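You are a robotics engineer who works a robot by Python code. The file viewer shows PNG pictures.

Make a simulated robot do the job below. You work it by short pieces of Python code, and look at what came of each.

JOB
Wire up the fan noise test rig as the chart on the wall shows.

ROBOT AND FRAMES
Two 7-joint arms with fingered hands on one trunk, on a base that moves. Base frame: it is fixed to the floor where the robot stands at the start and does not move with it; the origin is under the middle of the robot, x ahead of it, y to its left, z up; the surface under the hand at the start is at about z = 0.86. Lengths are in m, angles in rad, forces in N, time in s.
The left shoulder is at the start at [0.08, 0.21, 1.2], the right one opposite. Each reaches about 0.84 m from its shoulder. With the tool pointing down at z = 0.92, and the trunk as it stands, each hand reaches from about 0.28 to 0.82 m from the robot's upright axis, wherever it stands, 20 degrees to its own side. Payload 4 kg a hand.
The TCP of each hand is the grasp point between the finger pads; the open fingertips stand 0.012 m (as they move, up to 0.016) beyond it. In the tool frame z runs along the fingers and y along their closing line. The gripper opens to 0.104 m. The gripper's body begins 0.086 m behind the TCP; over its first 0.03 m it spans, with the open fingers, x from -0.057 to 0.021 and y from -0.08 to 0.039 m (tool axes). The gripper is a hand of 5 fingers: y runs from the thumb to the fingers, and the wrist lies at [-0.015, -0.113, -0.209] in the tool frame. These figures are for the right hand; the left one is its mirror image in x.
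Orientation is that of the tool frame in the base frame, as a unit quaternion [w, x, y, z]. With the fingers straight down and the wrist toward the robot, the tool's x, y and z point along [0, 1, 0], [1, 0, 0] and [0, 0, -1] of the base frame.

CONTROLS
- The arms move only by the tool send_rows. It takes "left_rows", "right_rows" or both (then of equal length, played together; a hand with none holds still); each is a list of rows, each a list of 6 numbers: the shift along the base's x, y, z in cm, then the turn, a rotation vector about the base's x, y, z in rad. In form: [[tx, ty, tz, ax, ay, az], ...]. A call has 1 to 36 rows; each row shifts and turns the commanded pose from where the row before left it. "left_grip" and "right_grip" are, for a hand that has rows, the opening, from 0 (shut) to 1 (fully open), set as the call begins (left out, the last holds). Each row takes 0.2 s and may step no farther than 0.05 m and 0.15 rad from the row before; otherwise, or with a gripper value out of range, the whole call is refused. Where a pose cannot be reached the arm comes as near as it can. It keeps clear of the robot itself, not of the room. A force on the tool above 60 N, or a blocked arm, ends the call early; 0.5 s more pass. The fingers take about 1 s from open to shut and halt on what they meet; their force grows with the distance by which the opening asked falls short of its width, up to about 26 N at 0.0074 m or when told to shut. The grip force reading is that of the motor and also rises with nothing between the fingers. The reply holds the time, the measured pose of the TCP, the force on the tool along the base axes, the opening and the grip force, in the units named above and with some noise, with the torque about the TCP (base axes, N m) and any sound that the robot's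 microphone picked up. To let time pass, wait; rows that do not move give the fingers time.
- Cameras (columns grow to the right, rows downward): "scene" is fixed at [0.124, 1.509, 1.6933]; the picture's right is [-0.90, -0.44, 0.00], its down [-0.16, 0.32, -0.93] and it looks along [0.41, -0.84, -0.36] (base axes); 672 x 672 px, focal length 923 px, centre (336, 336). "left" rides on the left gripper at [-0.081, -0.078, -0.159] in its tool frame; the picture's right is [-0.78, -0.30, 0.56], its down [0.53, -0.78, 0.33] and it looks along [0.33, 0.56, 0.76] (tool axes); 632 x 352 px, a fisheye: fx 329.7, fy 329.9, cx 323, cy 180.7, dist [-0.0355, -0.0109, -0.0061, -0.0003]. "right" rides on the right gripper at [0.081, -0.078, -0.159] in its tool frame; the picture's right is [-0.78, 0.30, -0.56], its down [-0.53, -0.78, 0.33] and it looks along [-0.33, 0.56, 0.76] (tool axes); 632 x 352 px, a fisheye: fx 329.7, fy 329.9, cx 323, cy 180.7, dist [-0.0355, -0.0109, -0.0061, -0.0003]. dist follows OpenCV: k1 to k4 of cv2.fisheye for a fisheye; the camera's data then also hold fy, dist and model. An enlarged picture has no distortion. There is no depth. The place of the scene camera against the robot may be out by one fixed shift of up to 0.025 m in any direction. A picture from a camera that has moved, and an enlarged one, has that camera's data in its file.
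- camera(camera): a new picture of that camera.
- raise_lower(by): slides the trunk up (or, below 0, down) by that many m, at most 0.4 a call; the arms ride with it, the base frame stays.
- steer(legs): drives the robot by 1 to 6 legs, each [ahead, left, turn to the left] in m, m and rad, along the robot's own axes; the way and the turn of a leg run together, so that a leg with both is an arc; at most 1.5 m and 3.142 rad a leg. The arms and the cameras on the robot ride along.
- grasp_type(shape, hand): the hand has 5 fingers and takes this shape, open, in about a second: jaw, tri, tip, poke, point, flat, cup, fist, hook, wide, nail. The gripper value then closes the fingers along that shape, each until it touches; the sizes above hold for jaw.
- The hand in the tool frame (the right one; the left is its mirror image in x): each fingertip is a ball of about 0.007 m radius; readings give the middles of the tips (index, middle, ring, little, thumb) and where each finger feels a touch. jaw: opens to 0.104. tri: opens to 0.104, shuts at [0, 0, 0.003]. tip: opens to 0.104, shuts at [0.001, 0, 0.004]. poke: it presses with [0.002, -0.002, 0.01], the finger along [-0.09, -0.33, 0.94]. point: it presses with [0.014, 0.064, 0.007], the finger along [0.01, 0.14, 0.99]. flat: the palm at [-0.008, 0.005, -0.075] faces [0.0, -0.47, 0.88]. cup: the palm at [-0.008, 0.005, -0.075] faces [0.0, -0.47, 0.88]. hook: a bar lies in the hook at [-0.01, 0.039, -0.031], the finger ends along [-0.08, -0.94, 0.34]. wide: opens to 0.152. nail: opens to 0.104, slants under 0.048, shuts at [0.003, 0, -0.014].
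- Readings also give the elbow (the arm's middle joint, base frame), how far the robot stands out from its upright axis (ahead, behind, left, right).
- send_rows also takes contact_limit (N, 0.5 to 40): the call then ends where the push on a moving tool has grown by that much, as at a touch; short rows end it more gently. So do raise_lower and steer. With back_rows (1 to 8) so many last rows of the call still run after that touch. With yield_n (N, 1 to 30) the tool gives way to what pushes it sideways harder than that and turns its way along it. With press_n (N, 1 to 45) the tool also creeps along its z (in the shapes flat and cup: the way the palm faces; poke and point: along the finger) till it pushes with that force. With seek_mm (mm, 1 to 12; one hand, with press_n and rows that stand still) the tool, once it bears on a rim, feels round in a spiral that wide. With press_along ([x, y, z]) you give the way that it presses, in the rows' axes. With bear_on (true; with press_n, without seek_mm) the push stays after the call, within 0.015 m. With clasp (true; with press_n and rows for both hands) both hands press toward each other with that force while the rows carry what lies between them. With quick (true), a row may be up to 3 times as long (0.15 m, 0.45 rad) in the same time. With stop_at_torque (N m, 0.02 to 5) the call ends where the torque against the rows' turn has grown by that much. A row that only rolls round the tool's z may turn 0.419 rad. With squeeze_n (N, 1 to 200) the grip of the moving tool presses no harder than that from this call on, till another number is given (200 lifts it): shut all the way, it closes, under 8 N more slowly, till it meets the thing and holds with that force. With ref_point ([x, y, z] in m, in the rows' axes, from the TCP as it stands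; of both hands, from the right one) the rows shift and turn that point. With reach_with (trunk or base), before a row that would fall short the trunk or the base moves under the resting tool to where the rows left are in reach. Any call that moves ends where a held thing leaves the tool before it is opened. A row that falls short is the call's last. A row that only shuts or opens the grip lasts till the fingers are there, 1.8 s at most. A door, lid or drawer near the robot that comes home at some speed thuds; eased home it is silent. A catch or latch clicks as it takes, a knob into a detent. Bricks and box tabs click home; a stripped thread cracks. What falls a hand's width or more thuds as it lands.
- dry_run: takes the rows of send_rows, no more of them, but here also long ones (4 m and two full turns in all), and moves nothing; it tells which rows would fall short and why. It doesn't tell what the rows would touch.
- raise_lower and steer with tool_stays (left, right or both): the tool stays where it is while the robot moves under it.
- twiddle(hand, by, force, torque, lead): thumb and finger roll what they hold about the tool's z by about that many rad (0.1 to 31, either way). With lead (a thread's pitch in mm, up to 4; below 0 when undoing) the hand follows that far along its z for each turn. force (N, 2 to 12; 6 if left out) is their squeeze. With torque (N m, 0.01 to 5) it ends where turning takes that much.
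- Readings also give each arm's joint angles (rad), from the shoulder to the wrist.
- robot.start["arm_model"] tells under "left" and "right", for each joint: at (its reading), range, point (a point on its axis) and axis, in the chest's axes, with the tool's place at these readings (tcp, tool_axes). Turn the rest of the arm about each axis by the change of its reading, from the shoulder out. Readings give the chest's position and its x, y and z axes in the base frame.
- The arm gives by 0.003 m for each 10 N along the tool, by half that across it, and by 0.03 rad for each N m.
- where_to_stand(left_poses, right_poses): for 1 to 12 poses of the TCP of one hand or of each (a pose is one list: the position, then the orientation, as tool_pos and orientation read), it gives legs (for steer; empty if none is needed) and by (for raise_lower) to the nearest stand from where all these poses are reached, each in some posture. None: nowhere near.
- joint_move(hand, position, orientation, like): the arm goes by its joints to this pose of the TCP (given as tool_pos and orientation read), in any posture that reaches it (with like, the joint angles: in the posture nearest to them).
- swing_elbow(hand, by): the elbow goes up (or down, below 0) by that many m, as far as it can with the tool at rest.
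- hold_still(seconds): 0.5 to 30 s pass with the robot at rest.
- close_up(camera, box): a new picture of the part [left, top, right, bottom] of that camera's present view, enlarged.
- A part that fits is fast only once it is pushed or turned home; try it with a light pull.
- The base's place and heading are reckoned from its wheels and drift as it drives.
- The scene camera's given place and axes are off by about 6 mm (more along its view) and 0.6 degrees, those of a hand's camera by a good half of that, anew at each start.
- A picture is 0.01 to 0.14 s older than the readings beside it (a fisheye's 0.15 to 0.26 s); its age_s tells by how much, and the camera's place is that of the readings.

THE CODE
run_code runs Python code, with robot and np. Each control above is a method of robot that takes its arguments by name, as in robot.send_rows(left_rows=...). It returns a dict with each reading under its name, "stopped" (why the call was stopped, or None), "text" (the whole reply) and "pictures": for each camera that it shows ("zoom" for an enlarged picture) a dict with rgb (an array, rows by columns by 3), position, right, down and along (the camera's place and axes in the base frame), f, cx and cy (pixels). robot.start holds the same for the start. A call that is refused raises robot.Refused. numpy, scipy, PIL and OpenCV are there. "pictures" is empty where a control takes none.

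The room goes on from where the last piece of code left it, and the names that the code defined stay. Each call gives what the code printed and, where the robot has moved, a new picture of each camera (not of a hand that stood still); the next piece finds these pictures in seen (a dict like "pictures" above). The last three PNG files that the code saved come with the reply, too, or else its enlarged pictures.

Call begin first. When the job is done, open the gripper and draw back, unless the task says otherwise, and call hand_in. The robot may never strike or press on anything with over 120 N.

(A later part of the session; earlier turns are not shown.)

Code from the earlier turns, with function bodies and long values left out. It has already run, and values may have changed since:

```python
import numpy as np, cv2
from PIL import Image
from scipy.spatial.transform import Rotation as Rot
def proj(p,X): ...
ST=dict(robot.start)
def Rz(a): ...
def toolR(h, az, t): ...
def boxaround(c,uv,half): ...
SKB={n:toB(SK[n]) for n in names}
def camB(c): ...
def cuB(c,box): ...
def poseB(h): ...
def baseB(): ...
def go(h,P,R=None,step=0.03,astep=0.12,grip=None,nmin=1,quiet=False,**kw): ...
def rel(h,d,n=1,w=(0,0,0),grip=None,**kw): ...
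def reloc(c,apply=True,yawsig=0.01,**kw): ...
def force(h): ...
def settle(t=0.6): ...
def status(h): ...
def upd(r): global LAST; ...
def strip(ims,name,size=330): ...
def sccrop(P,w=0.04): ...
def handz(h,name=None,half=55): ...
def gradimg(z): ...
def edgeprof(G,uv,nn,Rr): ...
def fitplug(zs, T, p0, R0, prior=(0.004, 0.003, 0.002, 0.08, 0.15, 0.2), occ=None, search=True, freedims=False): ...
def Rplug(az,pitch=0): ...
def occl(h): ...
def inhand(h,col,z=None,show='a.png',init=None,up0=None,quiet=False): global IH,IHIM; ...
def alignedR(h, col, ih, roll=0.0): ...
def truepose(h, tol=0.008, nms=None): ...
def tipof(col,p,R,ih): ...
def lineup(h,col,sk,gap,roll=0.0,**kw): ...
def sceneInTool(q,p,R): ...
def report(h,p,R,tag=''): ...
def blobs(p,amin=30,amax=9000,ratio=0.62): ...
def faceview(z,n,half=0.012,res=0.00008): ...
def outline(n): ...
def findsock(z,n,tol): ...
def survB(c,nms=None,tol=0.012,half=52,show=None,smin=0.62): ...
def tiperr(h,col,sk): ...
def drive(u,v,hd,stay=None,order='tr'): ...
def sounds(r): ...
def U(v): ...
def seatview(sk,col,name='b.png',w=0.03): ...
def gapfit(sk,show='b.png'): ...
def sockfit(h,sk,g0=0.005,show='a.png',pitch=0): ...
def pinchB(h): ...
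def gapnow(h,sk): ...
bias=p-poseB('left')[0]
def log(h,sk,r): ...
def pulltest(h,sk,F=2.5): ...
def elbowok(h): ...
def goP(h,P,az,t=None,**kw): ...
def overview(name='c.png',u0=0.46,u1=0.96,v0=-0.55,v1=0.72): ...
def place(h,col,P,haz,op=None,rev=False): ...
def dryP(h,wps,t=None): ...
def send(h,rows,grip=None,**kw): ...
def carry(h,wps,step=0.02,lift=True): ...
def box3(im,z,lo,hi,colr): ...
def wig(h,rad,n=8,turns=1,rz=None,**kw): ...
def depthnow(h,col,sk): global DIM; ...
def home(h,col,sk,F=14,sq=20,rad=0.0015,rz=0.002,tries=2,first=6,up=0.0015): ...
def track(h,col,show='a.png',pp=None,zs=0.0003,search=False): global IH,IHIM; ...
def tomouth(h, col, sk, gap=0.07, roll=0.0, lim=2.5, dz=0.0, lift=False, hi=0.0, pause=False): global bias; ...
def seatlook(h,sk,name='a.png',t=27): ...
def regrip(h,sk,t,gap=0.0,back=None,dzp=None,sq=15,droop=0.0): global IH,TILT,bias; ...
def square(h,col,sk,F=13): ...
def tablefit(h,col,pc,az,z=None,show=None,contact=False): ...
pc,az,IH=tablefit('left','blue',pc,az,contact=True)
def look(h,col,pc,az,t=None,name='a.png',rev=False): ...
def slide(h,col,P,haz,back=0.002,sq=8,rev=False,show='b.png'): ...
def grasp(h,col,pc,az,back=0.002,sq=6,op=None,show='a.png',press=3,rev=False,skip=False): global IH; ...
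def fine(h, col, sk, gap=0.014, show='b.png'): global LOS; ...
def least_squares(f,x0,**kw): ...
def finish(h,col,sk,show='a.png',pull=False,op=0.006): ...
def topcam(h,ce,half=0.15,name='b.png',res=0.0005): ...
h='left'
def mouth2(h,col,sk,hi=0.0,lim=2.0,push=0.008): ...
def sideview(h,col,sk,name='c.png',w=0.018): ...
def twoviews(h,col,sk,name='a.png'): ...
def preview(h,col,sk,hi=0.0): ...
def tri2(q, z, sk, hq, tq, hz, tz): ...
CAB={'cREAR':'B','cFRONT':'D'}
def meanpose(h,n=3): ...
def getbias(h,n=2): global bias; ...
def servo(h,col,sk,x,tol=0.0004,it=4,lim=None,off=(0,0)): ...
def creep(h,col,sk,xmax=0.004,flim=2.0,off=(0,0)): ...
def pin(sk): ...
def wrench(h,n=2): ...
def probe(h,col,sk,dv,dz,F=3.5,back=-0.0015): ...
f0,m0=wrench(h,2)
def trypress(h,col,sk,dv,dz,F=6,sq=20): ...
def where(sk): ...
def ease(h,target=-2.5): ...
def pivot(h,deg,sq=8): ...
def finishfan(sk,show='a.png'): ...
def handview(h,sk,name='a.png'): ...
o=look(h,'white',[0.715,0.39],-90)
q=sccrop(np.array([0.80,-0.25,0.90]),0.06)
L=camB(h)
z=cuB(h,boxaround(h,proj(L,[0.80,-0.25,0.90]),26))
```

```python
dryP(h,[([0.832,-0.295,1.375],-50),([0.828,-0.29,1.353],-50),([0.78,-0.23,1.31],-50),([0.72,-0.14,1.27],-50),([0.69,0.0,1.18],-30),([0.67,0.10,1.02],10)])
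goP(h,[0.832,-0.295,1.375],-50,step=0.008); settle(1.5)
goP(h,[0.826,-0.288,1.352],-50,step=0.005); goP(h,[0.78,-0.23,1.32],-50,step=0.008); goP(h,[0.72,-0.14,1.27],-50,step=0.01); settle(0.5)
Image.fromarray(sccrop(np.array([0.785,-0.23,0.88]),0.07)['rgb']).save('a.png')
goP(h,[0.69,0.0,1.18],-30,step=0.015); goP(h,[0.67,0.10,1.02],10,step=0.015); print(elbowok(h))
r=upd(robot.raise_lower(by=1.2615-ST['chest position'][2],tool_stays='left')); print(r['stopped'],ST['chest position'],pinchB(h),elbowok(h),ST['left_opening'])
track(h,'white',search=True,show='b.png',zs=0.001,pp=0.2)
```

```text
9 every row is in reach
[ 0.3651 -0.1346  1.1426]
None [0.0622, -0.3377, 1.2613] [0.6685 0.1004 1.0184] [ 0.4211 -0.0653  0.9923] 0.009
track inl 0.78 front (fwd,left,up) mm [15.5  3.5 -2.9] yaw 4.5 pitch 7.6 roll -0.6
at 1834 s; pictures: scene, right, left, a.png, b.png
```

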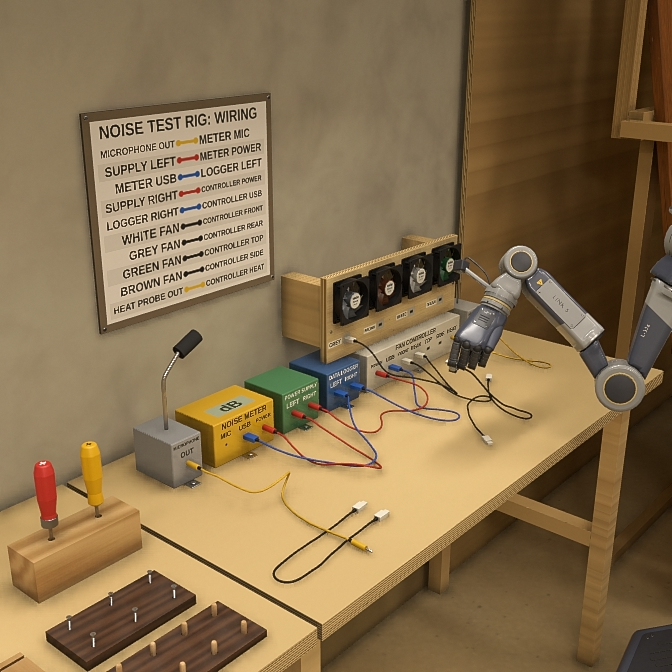

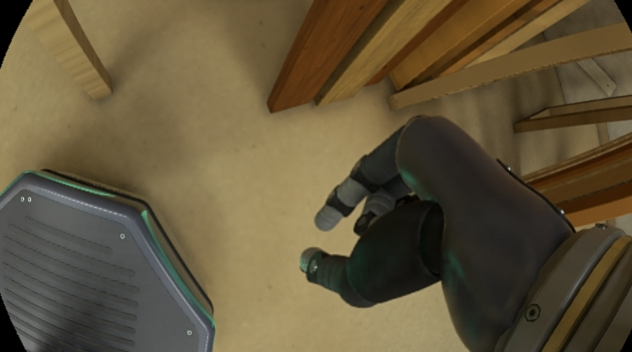

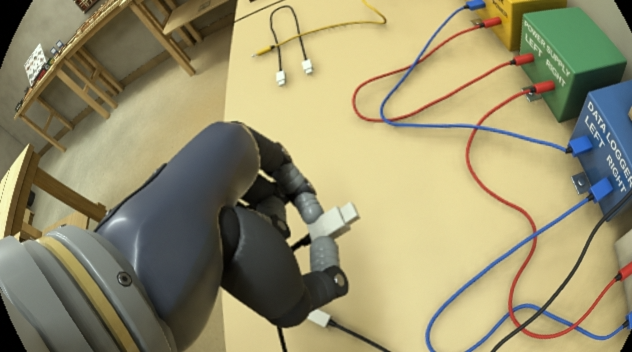

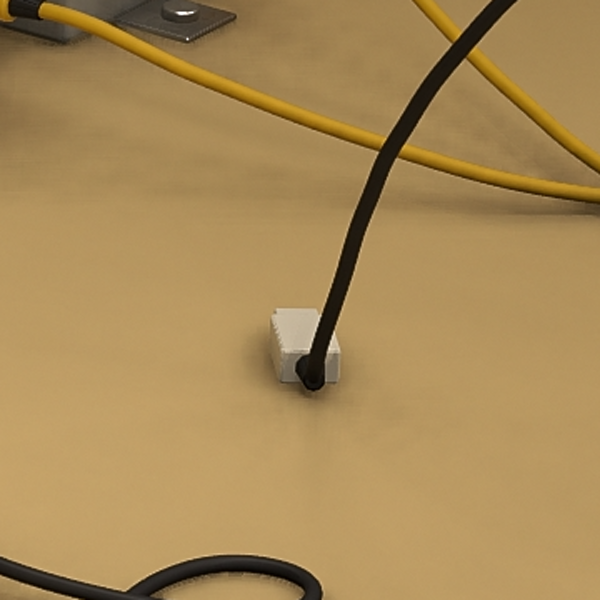

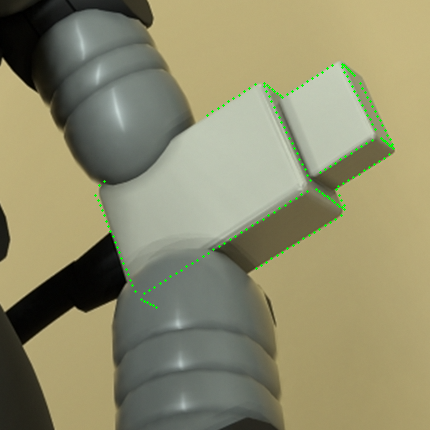

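```python
goP(h,[0.665,0.135,0.93],40,step=0.015)
goP(h,[0.67,0.16,0.878],50,step=0.012); r=rel(h,[0,0,-0.012],n=6,contact_limit=2.5)
rel(h,[0,0,0],n=4,grip=0.026/0.104); rel(h,[0,0,0.015],n=2); settle(0.5)
c2,a2,_=tablefit(h,'white',pinchB(h),55,show='c.png'); A2=(c2,a2)
rel(h,[0,0,0.05],n=3); TILT=27
goP(h,[0.78,-0.20,0.98],-10,t=27); settle(); reloc(h,tol=0.02); print(baseB())
o=look(h,'white',[0.79,-0.23],-50); print(o)
pc,az=grasp(h,'white',*o,back=0.004,sq=10,show='b.png')
```

```text
tablefit [0.6692 0.1665 0.8652] 73.4 inl 0.70 rel. pinch mm [  7.9   3.1 -16.6]
reloc ['cTOP', 'cSIDE', 'WHITE'] du,dv mm [-4.8 14.9] yaw deg 0.06 dz 1.1 maxres mm 0.32
[  0.1584  -0.3064 -35.3127]
white centre [ 0.7824 -0.2183] az -62.25 len 0.0304 wid 0.0143
look fit [ 0.7791 -0.2154  0.8653] -62.2 inl 0.83
(array([ 0.7791, -0.2154,  0.8653]), np.float64(-62.21210863329829))
tips mid [ 0.7778 -0.212   0.8693] want [ 0.7773 -0.2118  0.8683]
tablefit [ 0.7788 -0.2149  0.8652] -62.2 inl 0.82 rel. pinch mm [ 3.1 -0.8 -3.4]
left open 0.0108 grip 9.7 tips [-0.0021, 0.0121, -0.0142] [-0.0023, -0.0135, -0.0155] touch [[-0.0002, 0.0072, -0.0102], None, None, None, [0.0, -0.0084, -0.0121]] F [ 0.6 -0.2  2.5]
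tablefit [ 0.7808 -0.2163  0.8656] -65.4 inl 0.77 rel. pinch mm [ 4.1  1.3 -3.2]
 front (fwd,left,up) mm [15.1  0.4 -3.2] yaw -3.1 pitch -0.0 roll -1.2
at 1861 s; pictures: scene, left, c.png, a.png, b.png
```

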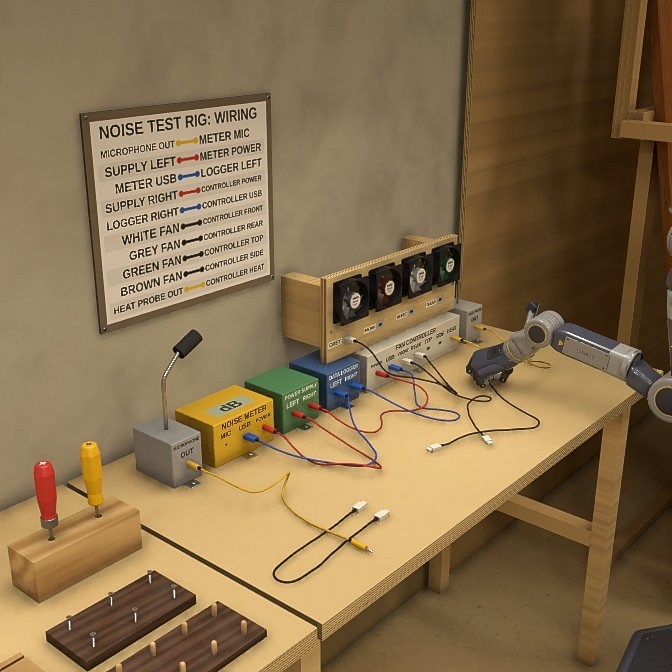

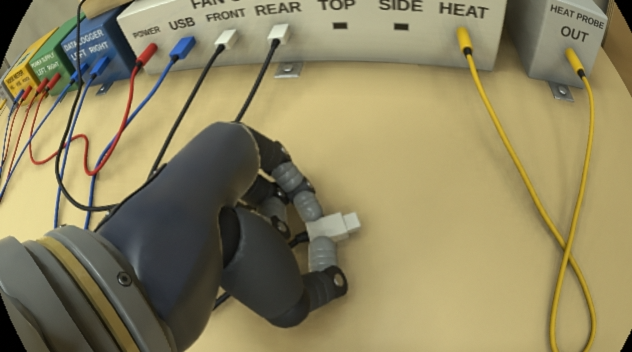

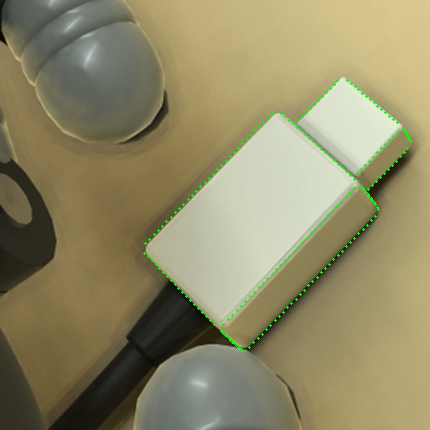

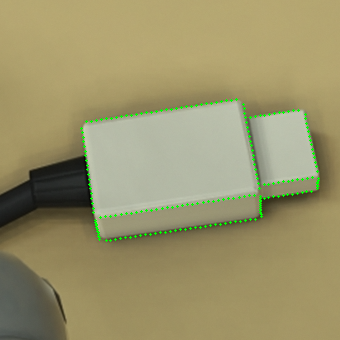

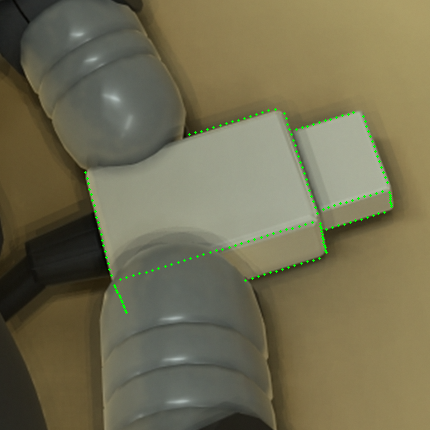

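```python
def mouth3(h,col,sk,hi=0.005):
    global bias,f0,m0
    e=tomouth(h,col,sk,pause=True,hi=hi); servo(h,col,sk,-0.013,tol=0.001,it=2); e,sc=fine(h,col,sk)
    er=tiperr(h,col,sk)/1000+bias; ev=e[1]-LOS[1]/LOS[2]*(e[2]-er[2]); print('v by picture %.1f, by readings %.1f'%(ev*1000,er[1]*1000))
    if abs(ev-er[1])>0.004 or sc<0.6: print('large error, stop'); return None
    bias=bias+[0,ev-er[1],0]
    servo(h,col,sk,-0.003,tol=0.0006,it=3); f0,m0=wrench(h,1); rel(h,[0,0,0],n=3,grip=0.0,squeeze_n=12)
    e,f=creep(h,col,sk,xmax=0.003,flim=1.3)
    g=depthnow(h,col,sk); print('mouth gap %.1f (%.2f)'%g); Image.fromarray(DIM).save('a.png'); return g[0]
ok=carry(h,[([0.79,-0.235,0.905],-20),([0.82,-0.255,0.91],0)])
if ok: g=mouth3(h,'white','cSIDE'); handview(h,'cSIDE','c.png')
```

```text
carried, opening 0.0097
go: off by [ 0.0021 -0.0038  0.001 ] 0.008
track inl 0.81 front (fwd,left,up) mm [15.2 -0.6 -3.7] yaw -4.4 pitch -0.8 roll -2.8
track inl 0.83 front (fwd,left,up) mm [15.2 -0.5 -4. ] yaw -4.3 pitch -1.0 roll -3.0
truepose ['cTOP', 'cSIDE', 'GREEN'] shift mm [-0.2  0.6 -1.1] vs tcp reading [1.1 0.1 0.6] maxres 0.17
tip-socket mm [-70.8   1.7   4.4] axis [ 1.     0.007 -0.004] open 0.0097
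servo 1 [-12.8  -0.   -0.3]
track inl 0.78 front (fwd,left,up) mm [15.2 -0.3 -4.2] yaw -4.3 pitch -1.2 roll -2.7
fine: tip-socket [-13.   -0.8  -0. ] score 0.92 socket shift [-0.4 -0.2  0. ]
v by picture -0.5, by readings 0.1
servo 2 [-2.5  0.2  0.9]
tip [-0.9  0.2 -0.9] F [-0.1 -0.   0. ]
tip [ 0.6 -0.3  1.2] F [-1.1 -0.6  0. ]
tip [ 0.6 -0.1 -0.7] F [-2.3 -0.3  0.5]
mouth gap 8.1 (0.89)
px/mm: u [35.5 -9.4] v [-10.1 -31.2] z [ -2.  -17.5]
at 1878 s; pictures: scene, left, b.png, a.png, c.png
```

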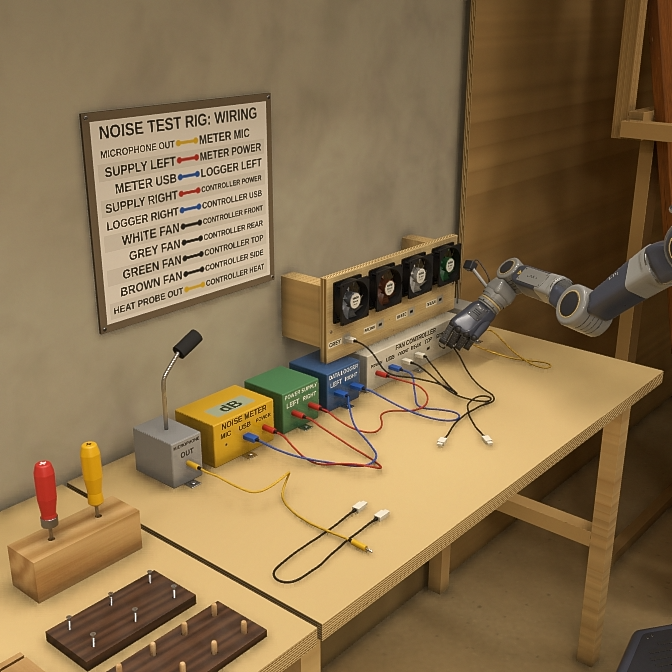

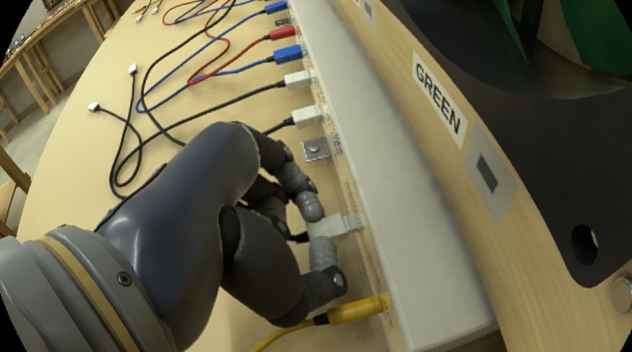

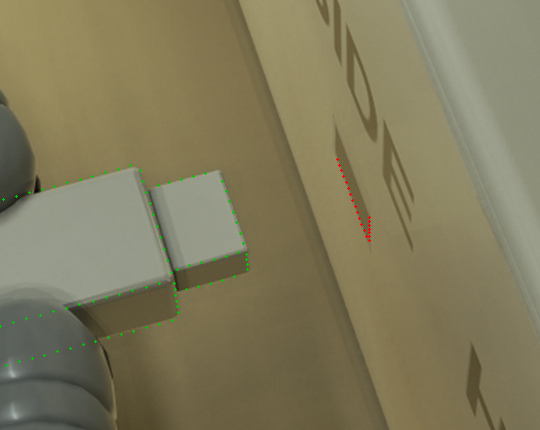

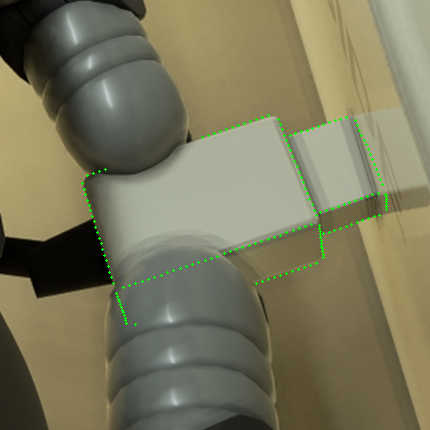

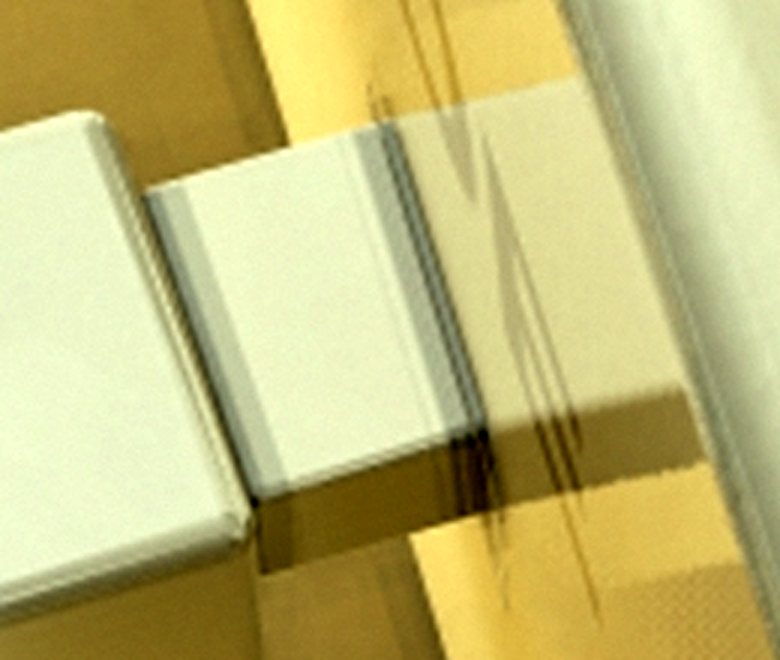

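```python
rel(h,[0,0,0],n=5,grip=0.0,squeeze_n=20)
ok=home(h,'white','cSIDE',up=0,rad=.001,rz=.0012); print(ok)
if ok:
    g=finish(h,'white','cSIDE',op=0.005); CAB['cSIDE']='A'
    goP(h,[0.76,-0.12,0.99],0,t=27); settle(); overview('c.png')
else: Image.fromarray(DIM).save('a.png')
```

```text
pinch [-20.2  -2.1   3.4] gap 6.3 (0.90) F [-6.   0.5  0.5] op 0.008 g 19.9 [] 
pinch [-14.6  -0.8   3.2] gap 1.0 (0.88) F [-10.1  -0.7  -0.1] op 0.0081 g 20.3 ['heard: snap'] 
True
square [-14.1  -1.    3.1] [-13.2  -0.6   1.2] gap 1.1
cSIDE gap mm 0.2 score 3.1
at 1897 s; pictures: scene, left, a.png, c.png
```

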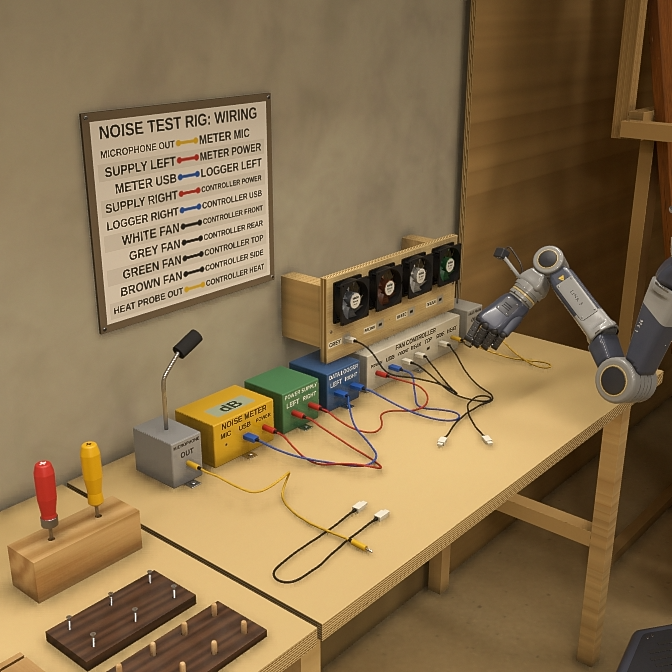

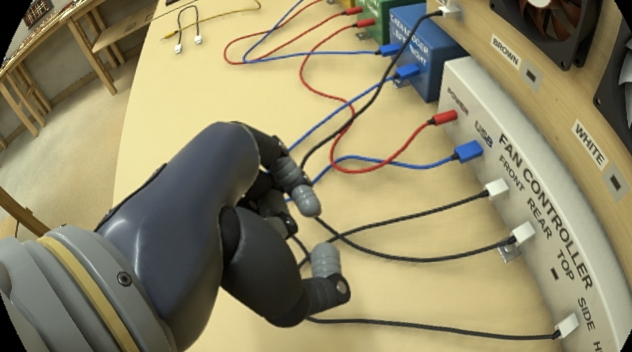

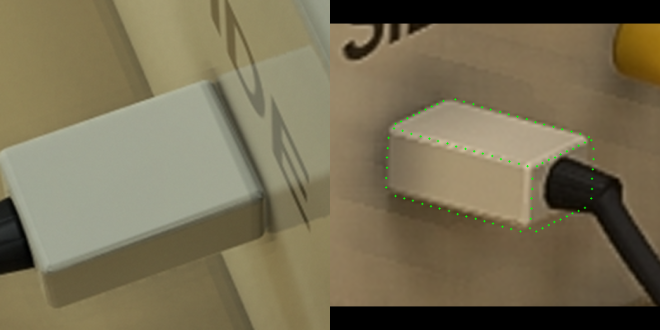

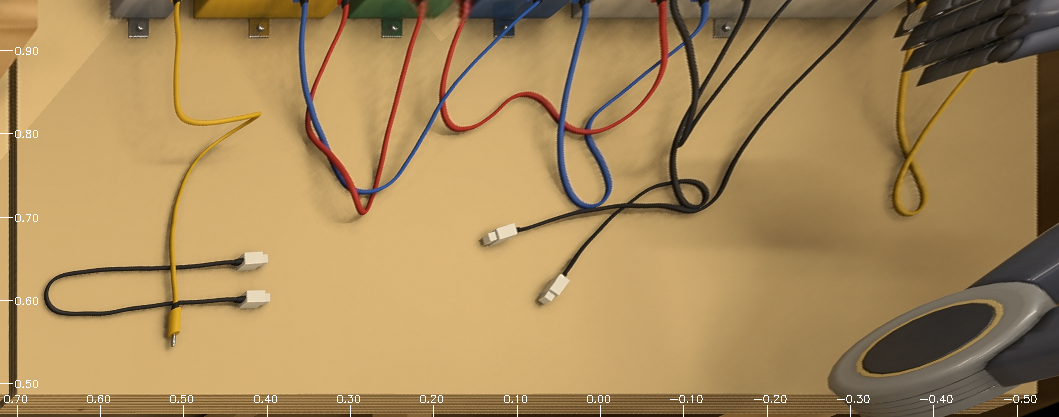

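```python
for t in (27,15):
    dryP(h,[([0.70,0.02,0.95],50),([0.695,0.07,0.925],108),([0.682,0.115,0.90],108),([0.682,0.115,0.868],108)],t=t)
S=SKB['BROWN']; dryP(h,[([0.85,S[1],S[2]+0.004],0),([0.957,S[1],S[2]+0.004],0)],t=27); dryP(h,[([0.85,S[1],S[2]+0.004],0),([0.968,S[1],S[2]+0.004],0)],t=38)
```

```text
9 every row is in reach
10 every row is in reach
2 every row is in reach
2 every row is in reach
at 1897 s; pictures: scene
```

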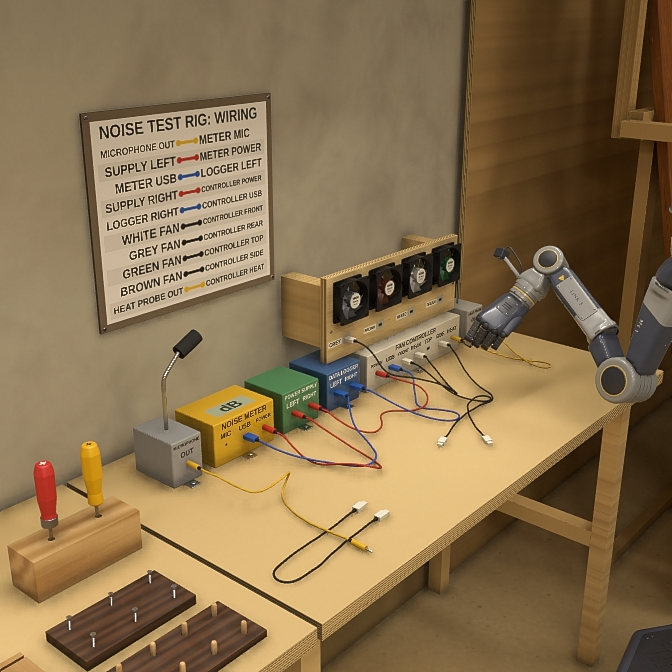

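```python
goP(h,[0.69,0.02,0.96],50)
o=look(h,'white',[0.682,0.115],108); print(o,elbowok(h))
pc,az=grasp(h,'white',*o,back=0.005,sq=10,show='b.png')
```

```text
white centre [0.6766 0.123 ] az 106.25 len 0.0303 wid 0.0141
look fit [0.6799 0.119  0.8654] 107.0 inl 0.92
(array([0.6799, 0.119 , 0.8654]), np.float64(106.95632375719042)) [ 0.6071 -0.1401  1.1125]
tips mid [0.6816 0.1151 0.8682] want [0.6813 0.1142 0.8683]
tablefit [0.6806 0.1194 0.8652] 106.5 inl 0.78 rel. pinch mm [ 4.   2.3 -3.3]
left open 0.0109 grip 10.0 tips [-0.0041, 0.0107, -0.014] [-0.0032, -0.0131, -0.0157] touch [[-0.0008, 0.008, -0.0104], None, None, None, [-0.0026, -0.0079, -0.0128]] F [-0.5 -0.5  4. ]
tablefit [0.6804 0.119  0.8656] 105.5 inl 0.84 rel. pinch mm [ 4.3  1.2 -3.2]
 front (fwd,left,up) mm [15.3  0.8 -3.2] yaw -1.2 pitch -0.2 roll -0.6
at 1912 s; pictures: scene, left, a.png, b.png
```

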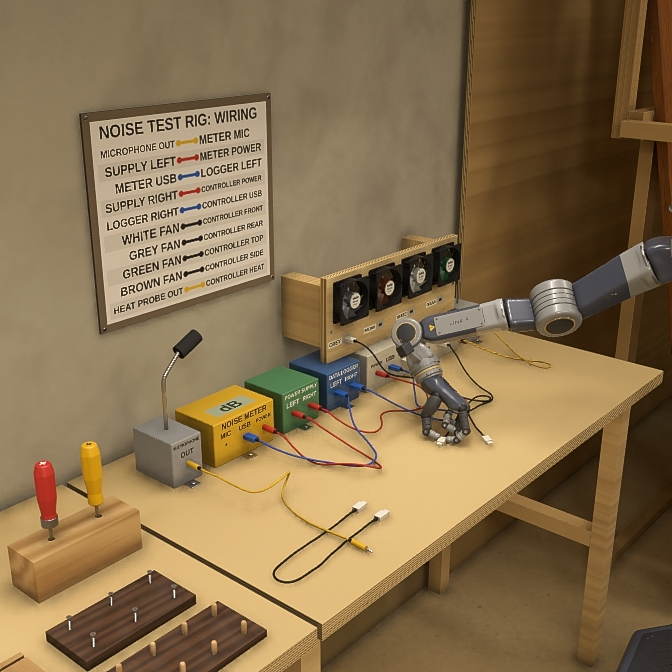

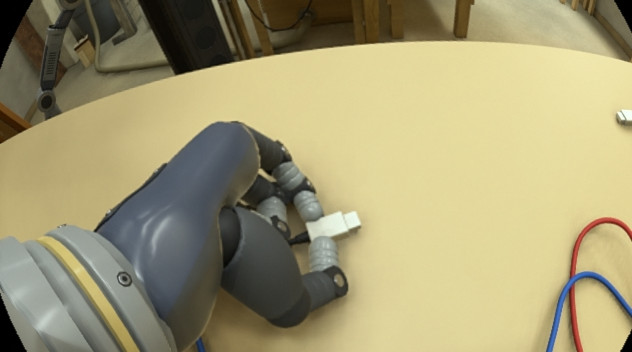

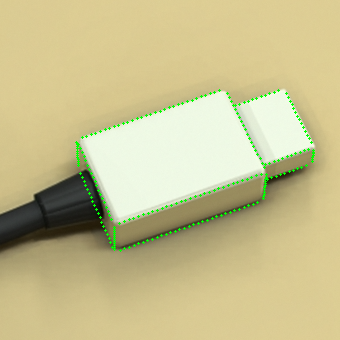

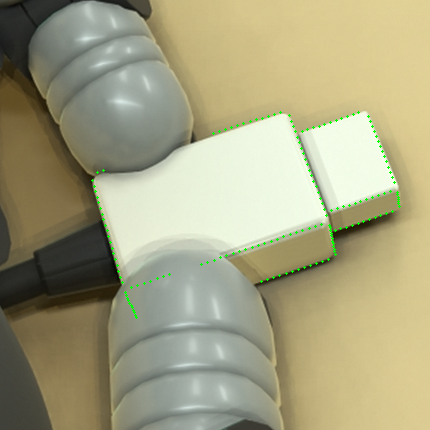

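```python
def fanline(sk):
    global f0,m0
    e=tomouth(h,'white',sk,gap=0.098,pause=True); getbias(h,1)
    servo(h,'white',sk,-0.022,tol=0.001,it=2,lim=None); settle(0.5); track(h,'white',search=True,show='a.png',zs=0.0006)
    print((poseB(h)[1]@IH[1]).round(3)); f0,m0=wrench(h,3)
ok=carry(h,[([0.69,0.08,0.93],70),([0.74,0.0,0.99],20),([0.82,-0.055,0.997],0)])
if ok:
    fanline('BROWN'); rel(h,[0,0,0],n=3,grip=0.0,squeeze_n=16)
    d=trypress(h,'white','BROWN',0.002,0.0)
```

```text
carried, opening 0.0086
track inl 0.88 front (fwd,left,up) mm [16.2  0.4 -3.1] yaw -1.1 pitch 5.0 roll -1.1
track inl 0.86 front (fwd,left,up) mm [16.2  0.4 -3. ] yaw -0.8 pitch 5.4 roll -1.8
truepose ['BROWN', 'WHITE'] shift mm [-1.1  0.9 -1. ] vs tcp reading [ 0.8  2.1 -1.2] maxres 0.39
tip-socket mm [-98.    0.1  -1.1] axis [1.    0.004 0.008] open 0.0086
truepose ['BROWN', 'WHITE'] shift mm [-0.9  0.9 -1.2] vs tcp reading [ 1.1  2.2 -1.4] maxres 0.41
bias [ 1.1  2.2 -1.4]
servo 1 [-20.9   0.3  -0.9]
track inl 0.80 front (fwd,left,up) mm [16.3  1.5 -3.8] yaw 3.2 pitch 3.8 roll -2.2
[[ 0.997 -0.074  0.018]
 [ 0.074  0.997  0.017]
 [-0.019 -0.016  1.   ]]
servo 2 [-2.4  0.9  0.8]
try 2.0 0.0 touch [ 1.5  2.5 -0.6] [-0.1 -0.1 -0.3] -> tip [ 2.2  2.7 -0.5] F [-5.9 -0.1 -0.2] depth0 0.3 contact v -1.0 []
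at 1934 s; pictures: scene, left, a.png
```

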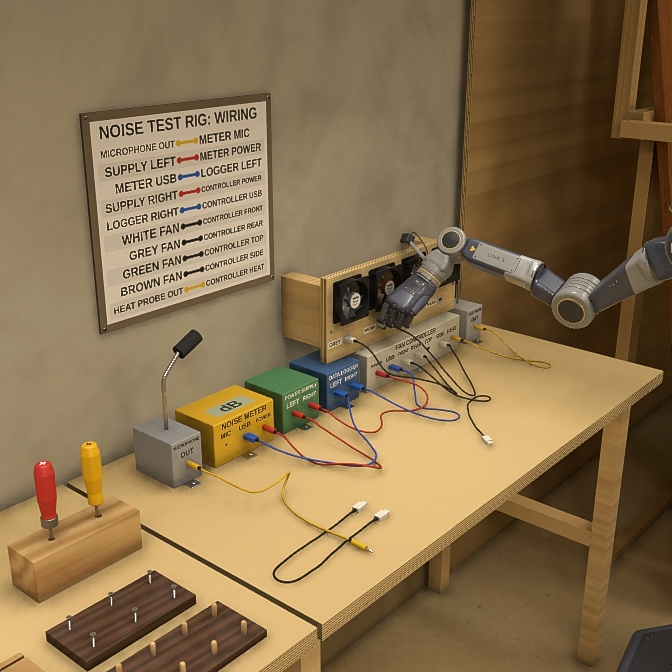

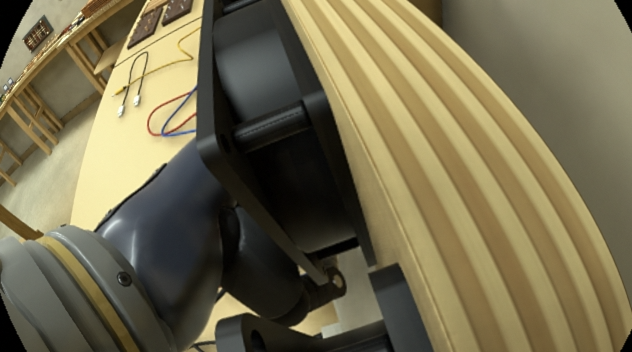

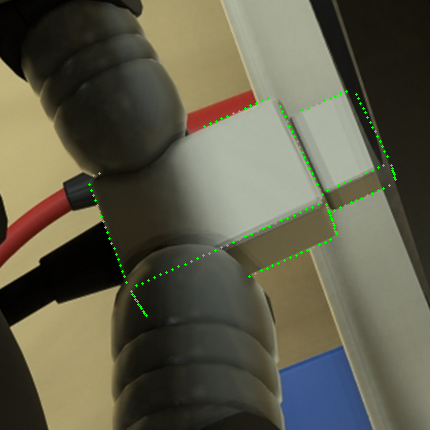

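```python
where('BROWN'); print(camB(h)['position'])
rel(h,[-0.006,0,0],n=2); rel(h,[0,0,0],n=2,grip=0.0,squeeze_n=12); rel(h,[-0.035,0,0],n=4); settle(0.5)
track(h,'white',search=True,show='a.png',zs=0.001,pp=0.15); status(h); print((poseB(h)[1]@IH[1]).round(3))
Image.fromarray(sccrop(SKB['BROWN']+[-0.06,0,-0.02],0.12)['rgb']).save('c.png')
```

```text
[-21.6   0.2   4.8] [-5.6  0.1 -0.1] contact v -1.7 z 1.4
[ 0.9717 -0.1456  1.1702]
track inl 0.79 front (fwd,left,up) mm [16.5  1.4 -2.6] yaw 2.6 pitch 7.5 roll -2.2
left open 0.0076 grip 5.6 tips [-0.0029, 0.0098, -0.0128] [-0.004, -0.0137, -0.0133] touch [[-0.0031, 0.0058, -0.0133], None, None, None, [-0.0029, -0.0088, -0.0136]] F [-0.6  0.  -0.3]
[[ 0.997 -0.061 -0.046]
 [ 0.062  0.998  0.012]
 [ 0.045 -0.015  0.999]]
at 1939 s; pictures: scene, left, a.png, c.png
```

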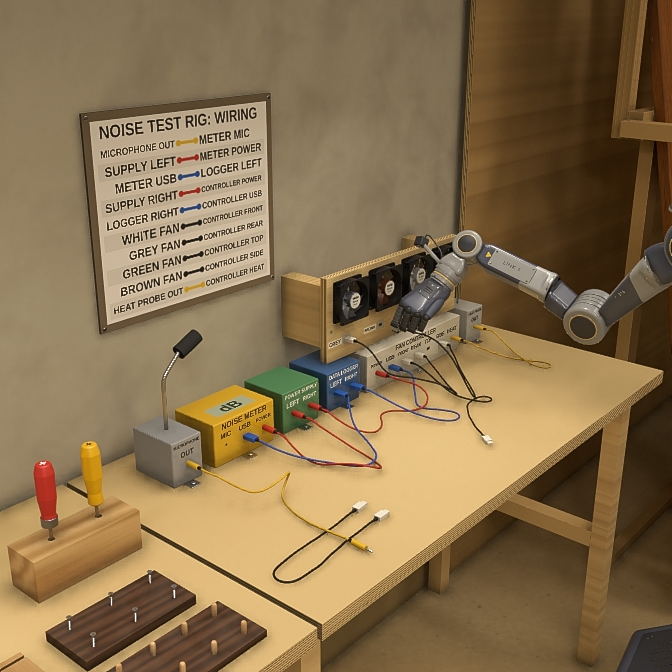

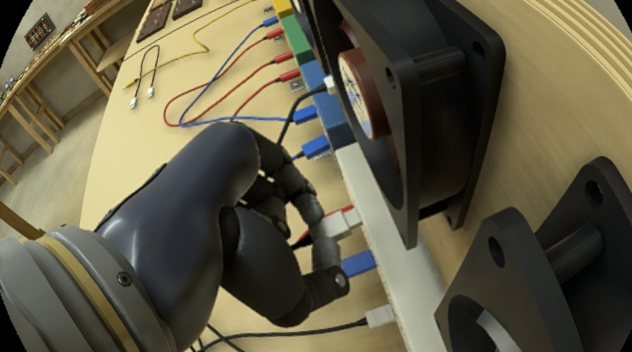

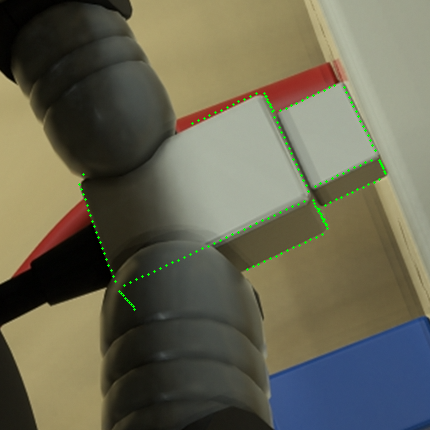

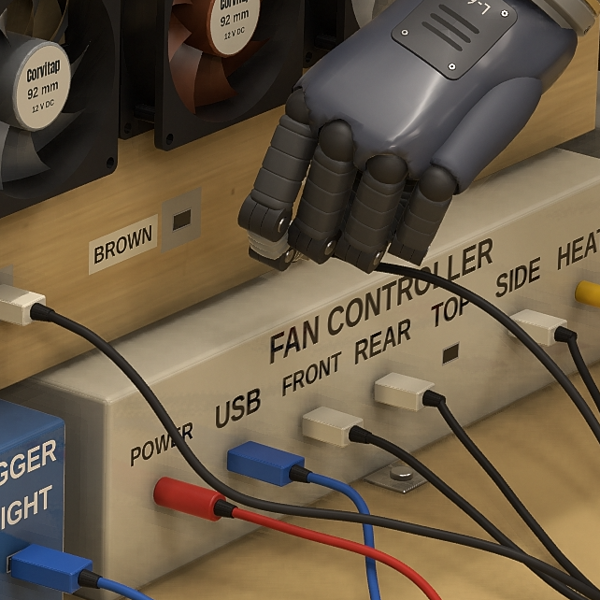

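```python
def fanR():
    # hand at tilt 27 or more; only the plug's yaw and roll are corrected
    R0=toolR(h,0,27); M=R0@IH[1]; yaw=np.arctan2(M[1,0],M[0,0]); pitch=np.arcsin(M[2,0]); roll=np.arcsin(M[2,1])
    return Rot.from_rotvec([0,min(pitch,0.03) if pitch>0 else pitch,0]).as_matrix()@Rot.from_rotvec([-roll,0,0]).as_matrix()@Rz(-yaw)@R0
def fanprep(sk,gap=0.03):
    global f0,m0
    Rn=fanR(); go(h,SKB[sk]-[gap,0,0]-bias-tipof('white',np.zeros(3),Rn,IH),Rn,step=0.012,quiet=True); settle(0.5)
    track(h,'white',search=False,show='a.png',zs=0.0006,pp=0.1); f0,m0=wrench(h,1)
def fansearch(sk,offs,thr=2.2):
    for dv,dz in offs:
        if tiperr(h,'white',sk)[0]>-10: rel(h,[-0.008,0,0],n=2)
        fanprep(sk); d=trypress(h,'white',sk,dv/1000,dz/1000,sq=18)
        if d>thr: return True
    return False
Rn=fanR(); go(h,SKB['BROWN']-[0.098,0,0]-tipof('white',np.zeros(3),Rn,IH),Rn,step=0.015); getbias(h,1)
ok=fansearch('BROWN',[(1.7,-0.3),(0.0,-0.3)]); print(ok)
```

```text
truepose ['BROWN', 'WHITE'] shift mm [ 0.5  1.2 -2.1] vs tcp reading [ 1.7  0.9 -1.1] maxres 0.38
bias [ 1.7  0.9 -1.1]
track inl 0.75 front (fwd,left,up) mm [16.1  0.3 -2.6] yaw -0.1 pitch 7.0 roll -2.1
servo 2 [-2.2  2.   0.2]
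try 1.7 -0.3 touch [0.7 0.5 0.7] [-0.1 -0.5 -0.1] -> tip [5.5 1.4 1.3] F [-2.7 -0.4 -0.5] depth0 4.6 contact v -1.3 []
True
at 1950 s; pictures: scene, left, a.png
```

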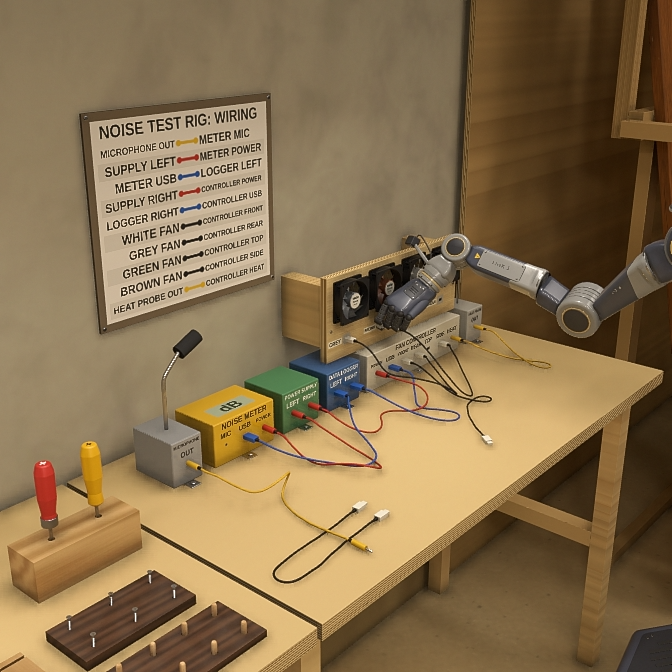

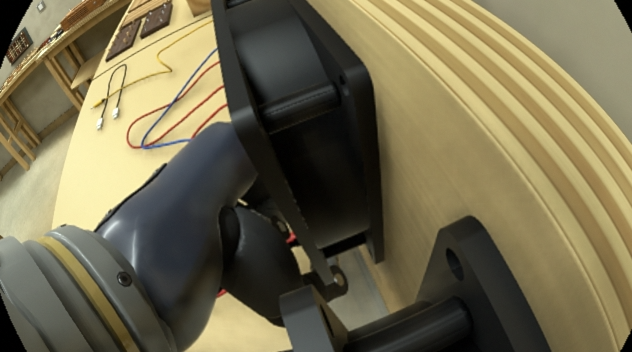

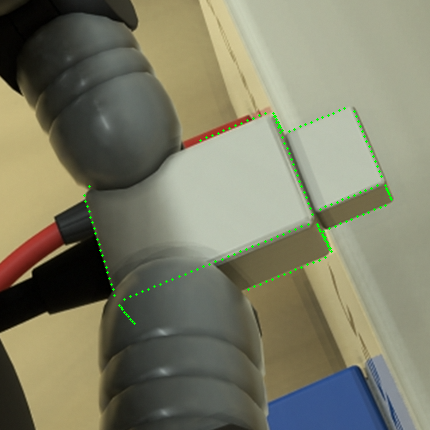

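```python
print(pin('BROWN'))
def fanhome(sk,zt=3.6):
    global TILT
    dz=np.clip(zt-pin(sk)[2],-1.5,1.5)/1000; rel(h,[0,0,dz],n=1)
    pivot(h,6.5); f=where(sk)
    rel(h,[0.001 if f[0]>-1 else 0,0,0],n=1); pivot(h,6.0); f=where(sk); TILT=38
    dz=np.clip(zt-pin(sk)[2],-1.5,1.5)/1000
    rel(h,[0,0,dz*0.7],n=6,grip=0.0,squeeze_n=20); print(pin(sk))
    r=wig(h,0.001,rz=0.0012,press_n=14,press_along=U([1,0,0]),grip=0.0,squeeze_n=20); print(pin(sk),force(h).round(1),r['left_opening'],sounds(r),r['stopped'])
    where(sk); return any('snap' in s for s in sounds(r))
ok=fanhome('BROWN'); print(ok)
if ok: g=finishfan('BROWN'); CAB['BROWN']='A'; TILT=27; overview('c.png')
```

```text
[-18.5   2.3   3.5]
[-18.8   1.    2.5] [-2.4 -0.1 -0.9] contact v 0.7 z 17.7
[-18.    1.3   2.6] [-2.3 -0.  -1.1] contact v 0.3 z 17.0
[-18.1   1.3   2.9]
[-11.4   2.7   3.9] [-12.   -1.2  -0.9] 0.0075 [] None
[-11.4   3.3   3.6] [-9.8 -1.  -1. ] contact v 0.7 z 6.4
False
at 1963 s; pictures: scene, left
```

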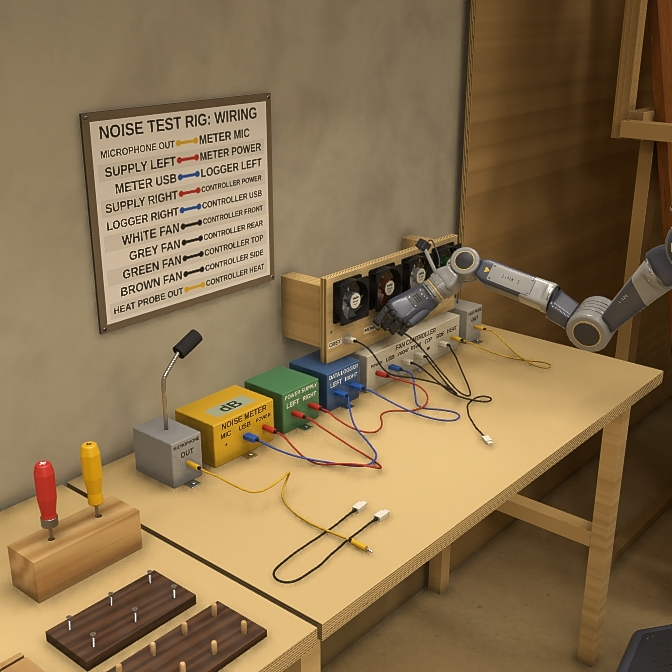

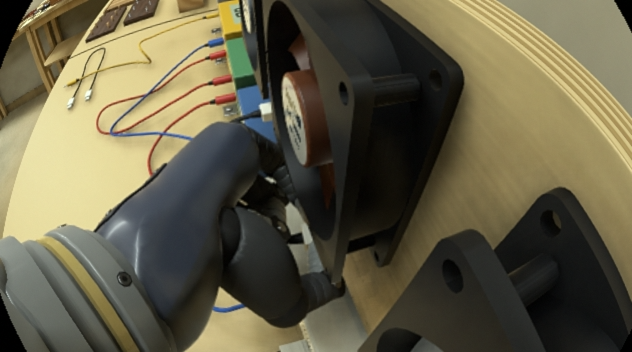

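```python
rel(h,[0,-0.0008,-0.0005],n=1)
r=wig(h,0.001,rz=0.0012,press_n=15,press_along=U([1,0,0]),grip=0.0,squeeze_n=20); print(pin('BROWN'),force(h).round(1),r['left_opening'],sounds(r),r['stopped']); where('BROWN'); print(sounds(ST))
z=handz(h); Image.fromarray(z['rgb']).save('b.png')
```

```text
[-9.   1.4  2.3] [-13.8  -1.   -2.9] 0.0073 [] None
[-8.6  1.5  2.4] [-15.5  -1.6  -2. ] contact v 0.3 z 0.4
[]
at 1967 s; pictures: scene, b.png
```

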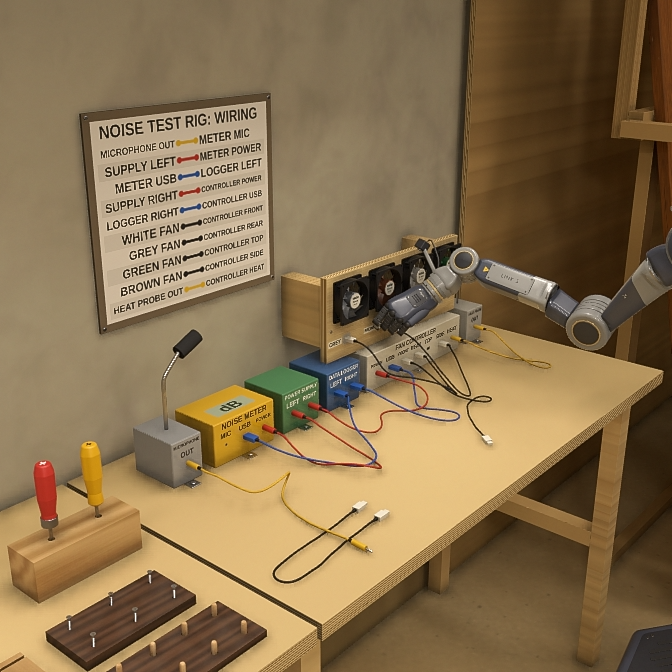

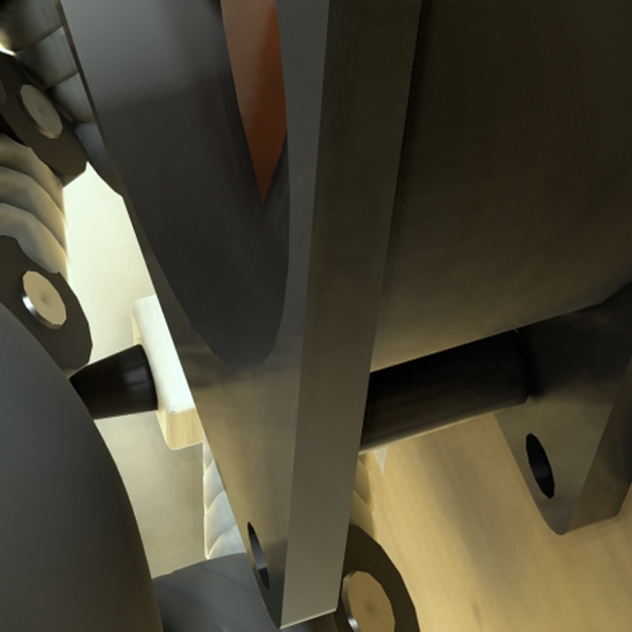

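```python
pulltest(h,'BROWN',3.0); pulltest(h,'BROWN',3.0)
rel(h,[0.002,0,0],n=1)
g=finishfan('BROWN'); CAB['BROWN']='A'; TILT=27; overview('c.png')
```

```text
pull [-11.1  -0.2   2.9] [ 5.7  2.2 -1.4] []
Traceback (most recent call last):
  File "code231", line 1, in <module>
    pulltest(h,'BROWN',3.0); pulltest(h,'BROWN',3.0)
                             ~~~~~~~~^^^^^^^^^^^^^^^
  File "code74", line 7, in pulltest
    settle(0.6); print('pull',((pinchB(h)+bias-SKB[sk])*1000).round(1),(Rz(FR['az']).T@np.array(LAST[h+'_mean force'])).round(1),sounds(r))
                                                                                                                                        ^
UnboundLocalError: cannot access local variable 'r' where it is not associated with a value
at 1971 s; pictures: scene
```

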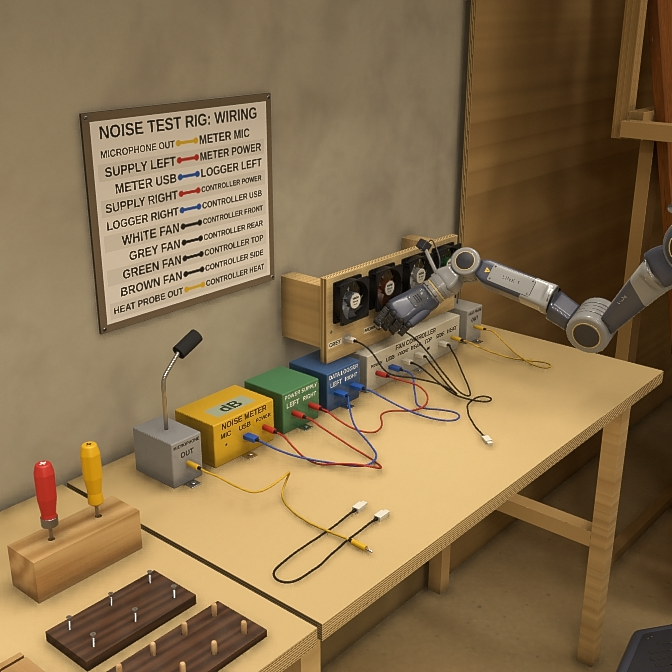

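```python
rel(h,[0.004,0.0008,0],n=2)
g=finishfan('BROWN'); CAB['BROWN']='A'; TILT=27; overview('c.png')
```

```text
[] [-8.   2.7  3.5]
BROWN gap mm 0.4 score 3.2
at 1981 s; pictures: scene, left, a.png, c.png
```

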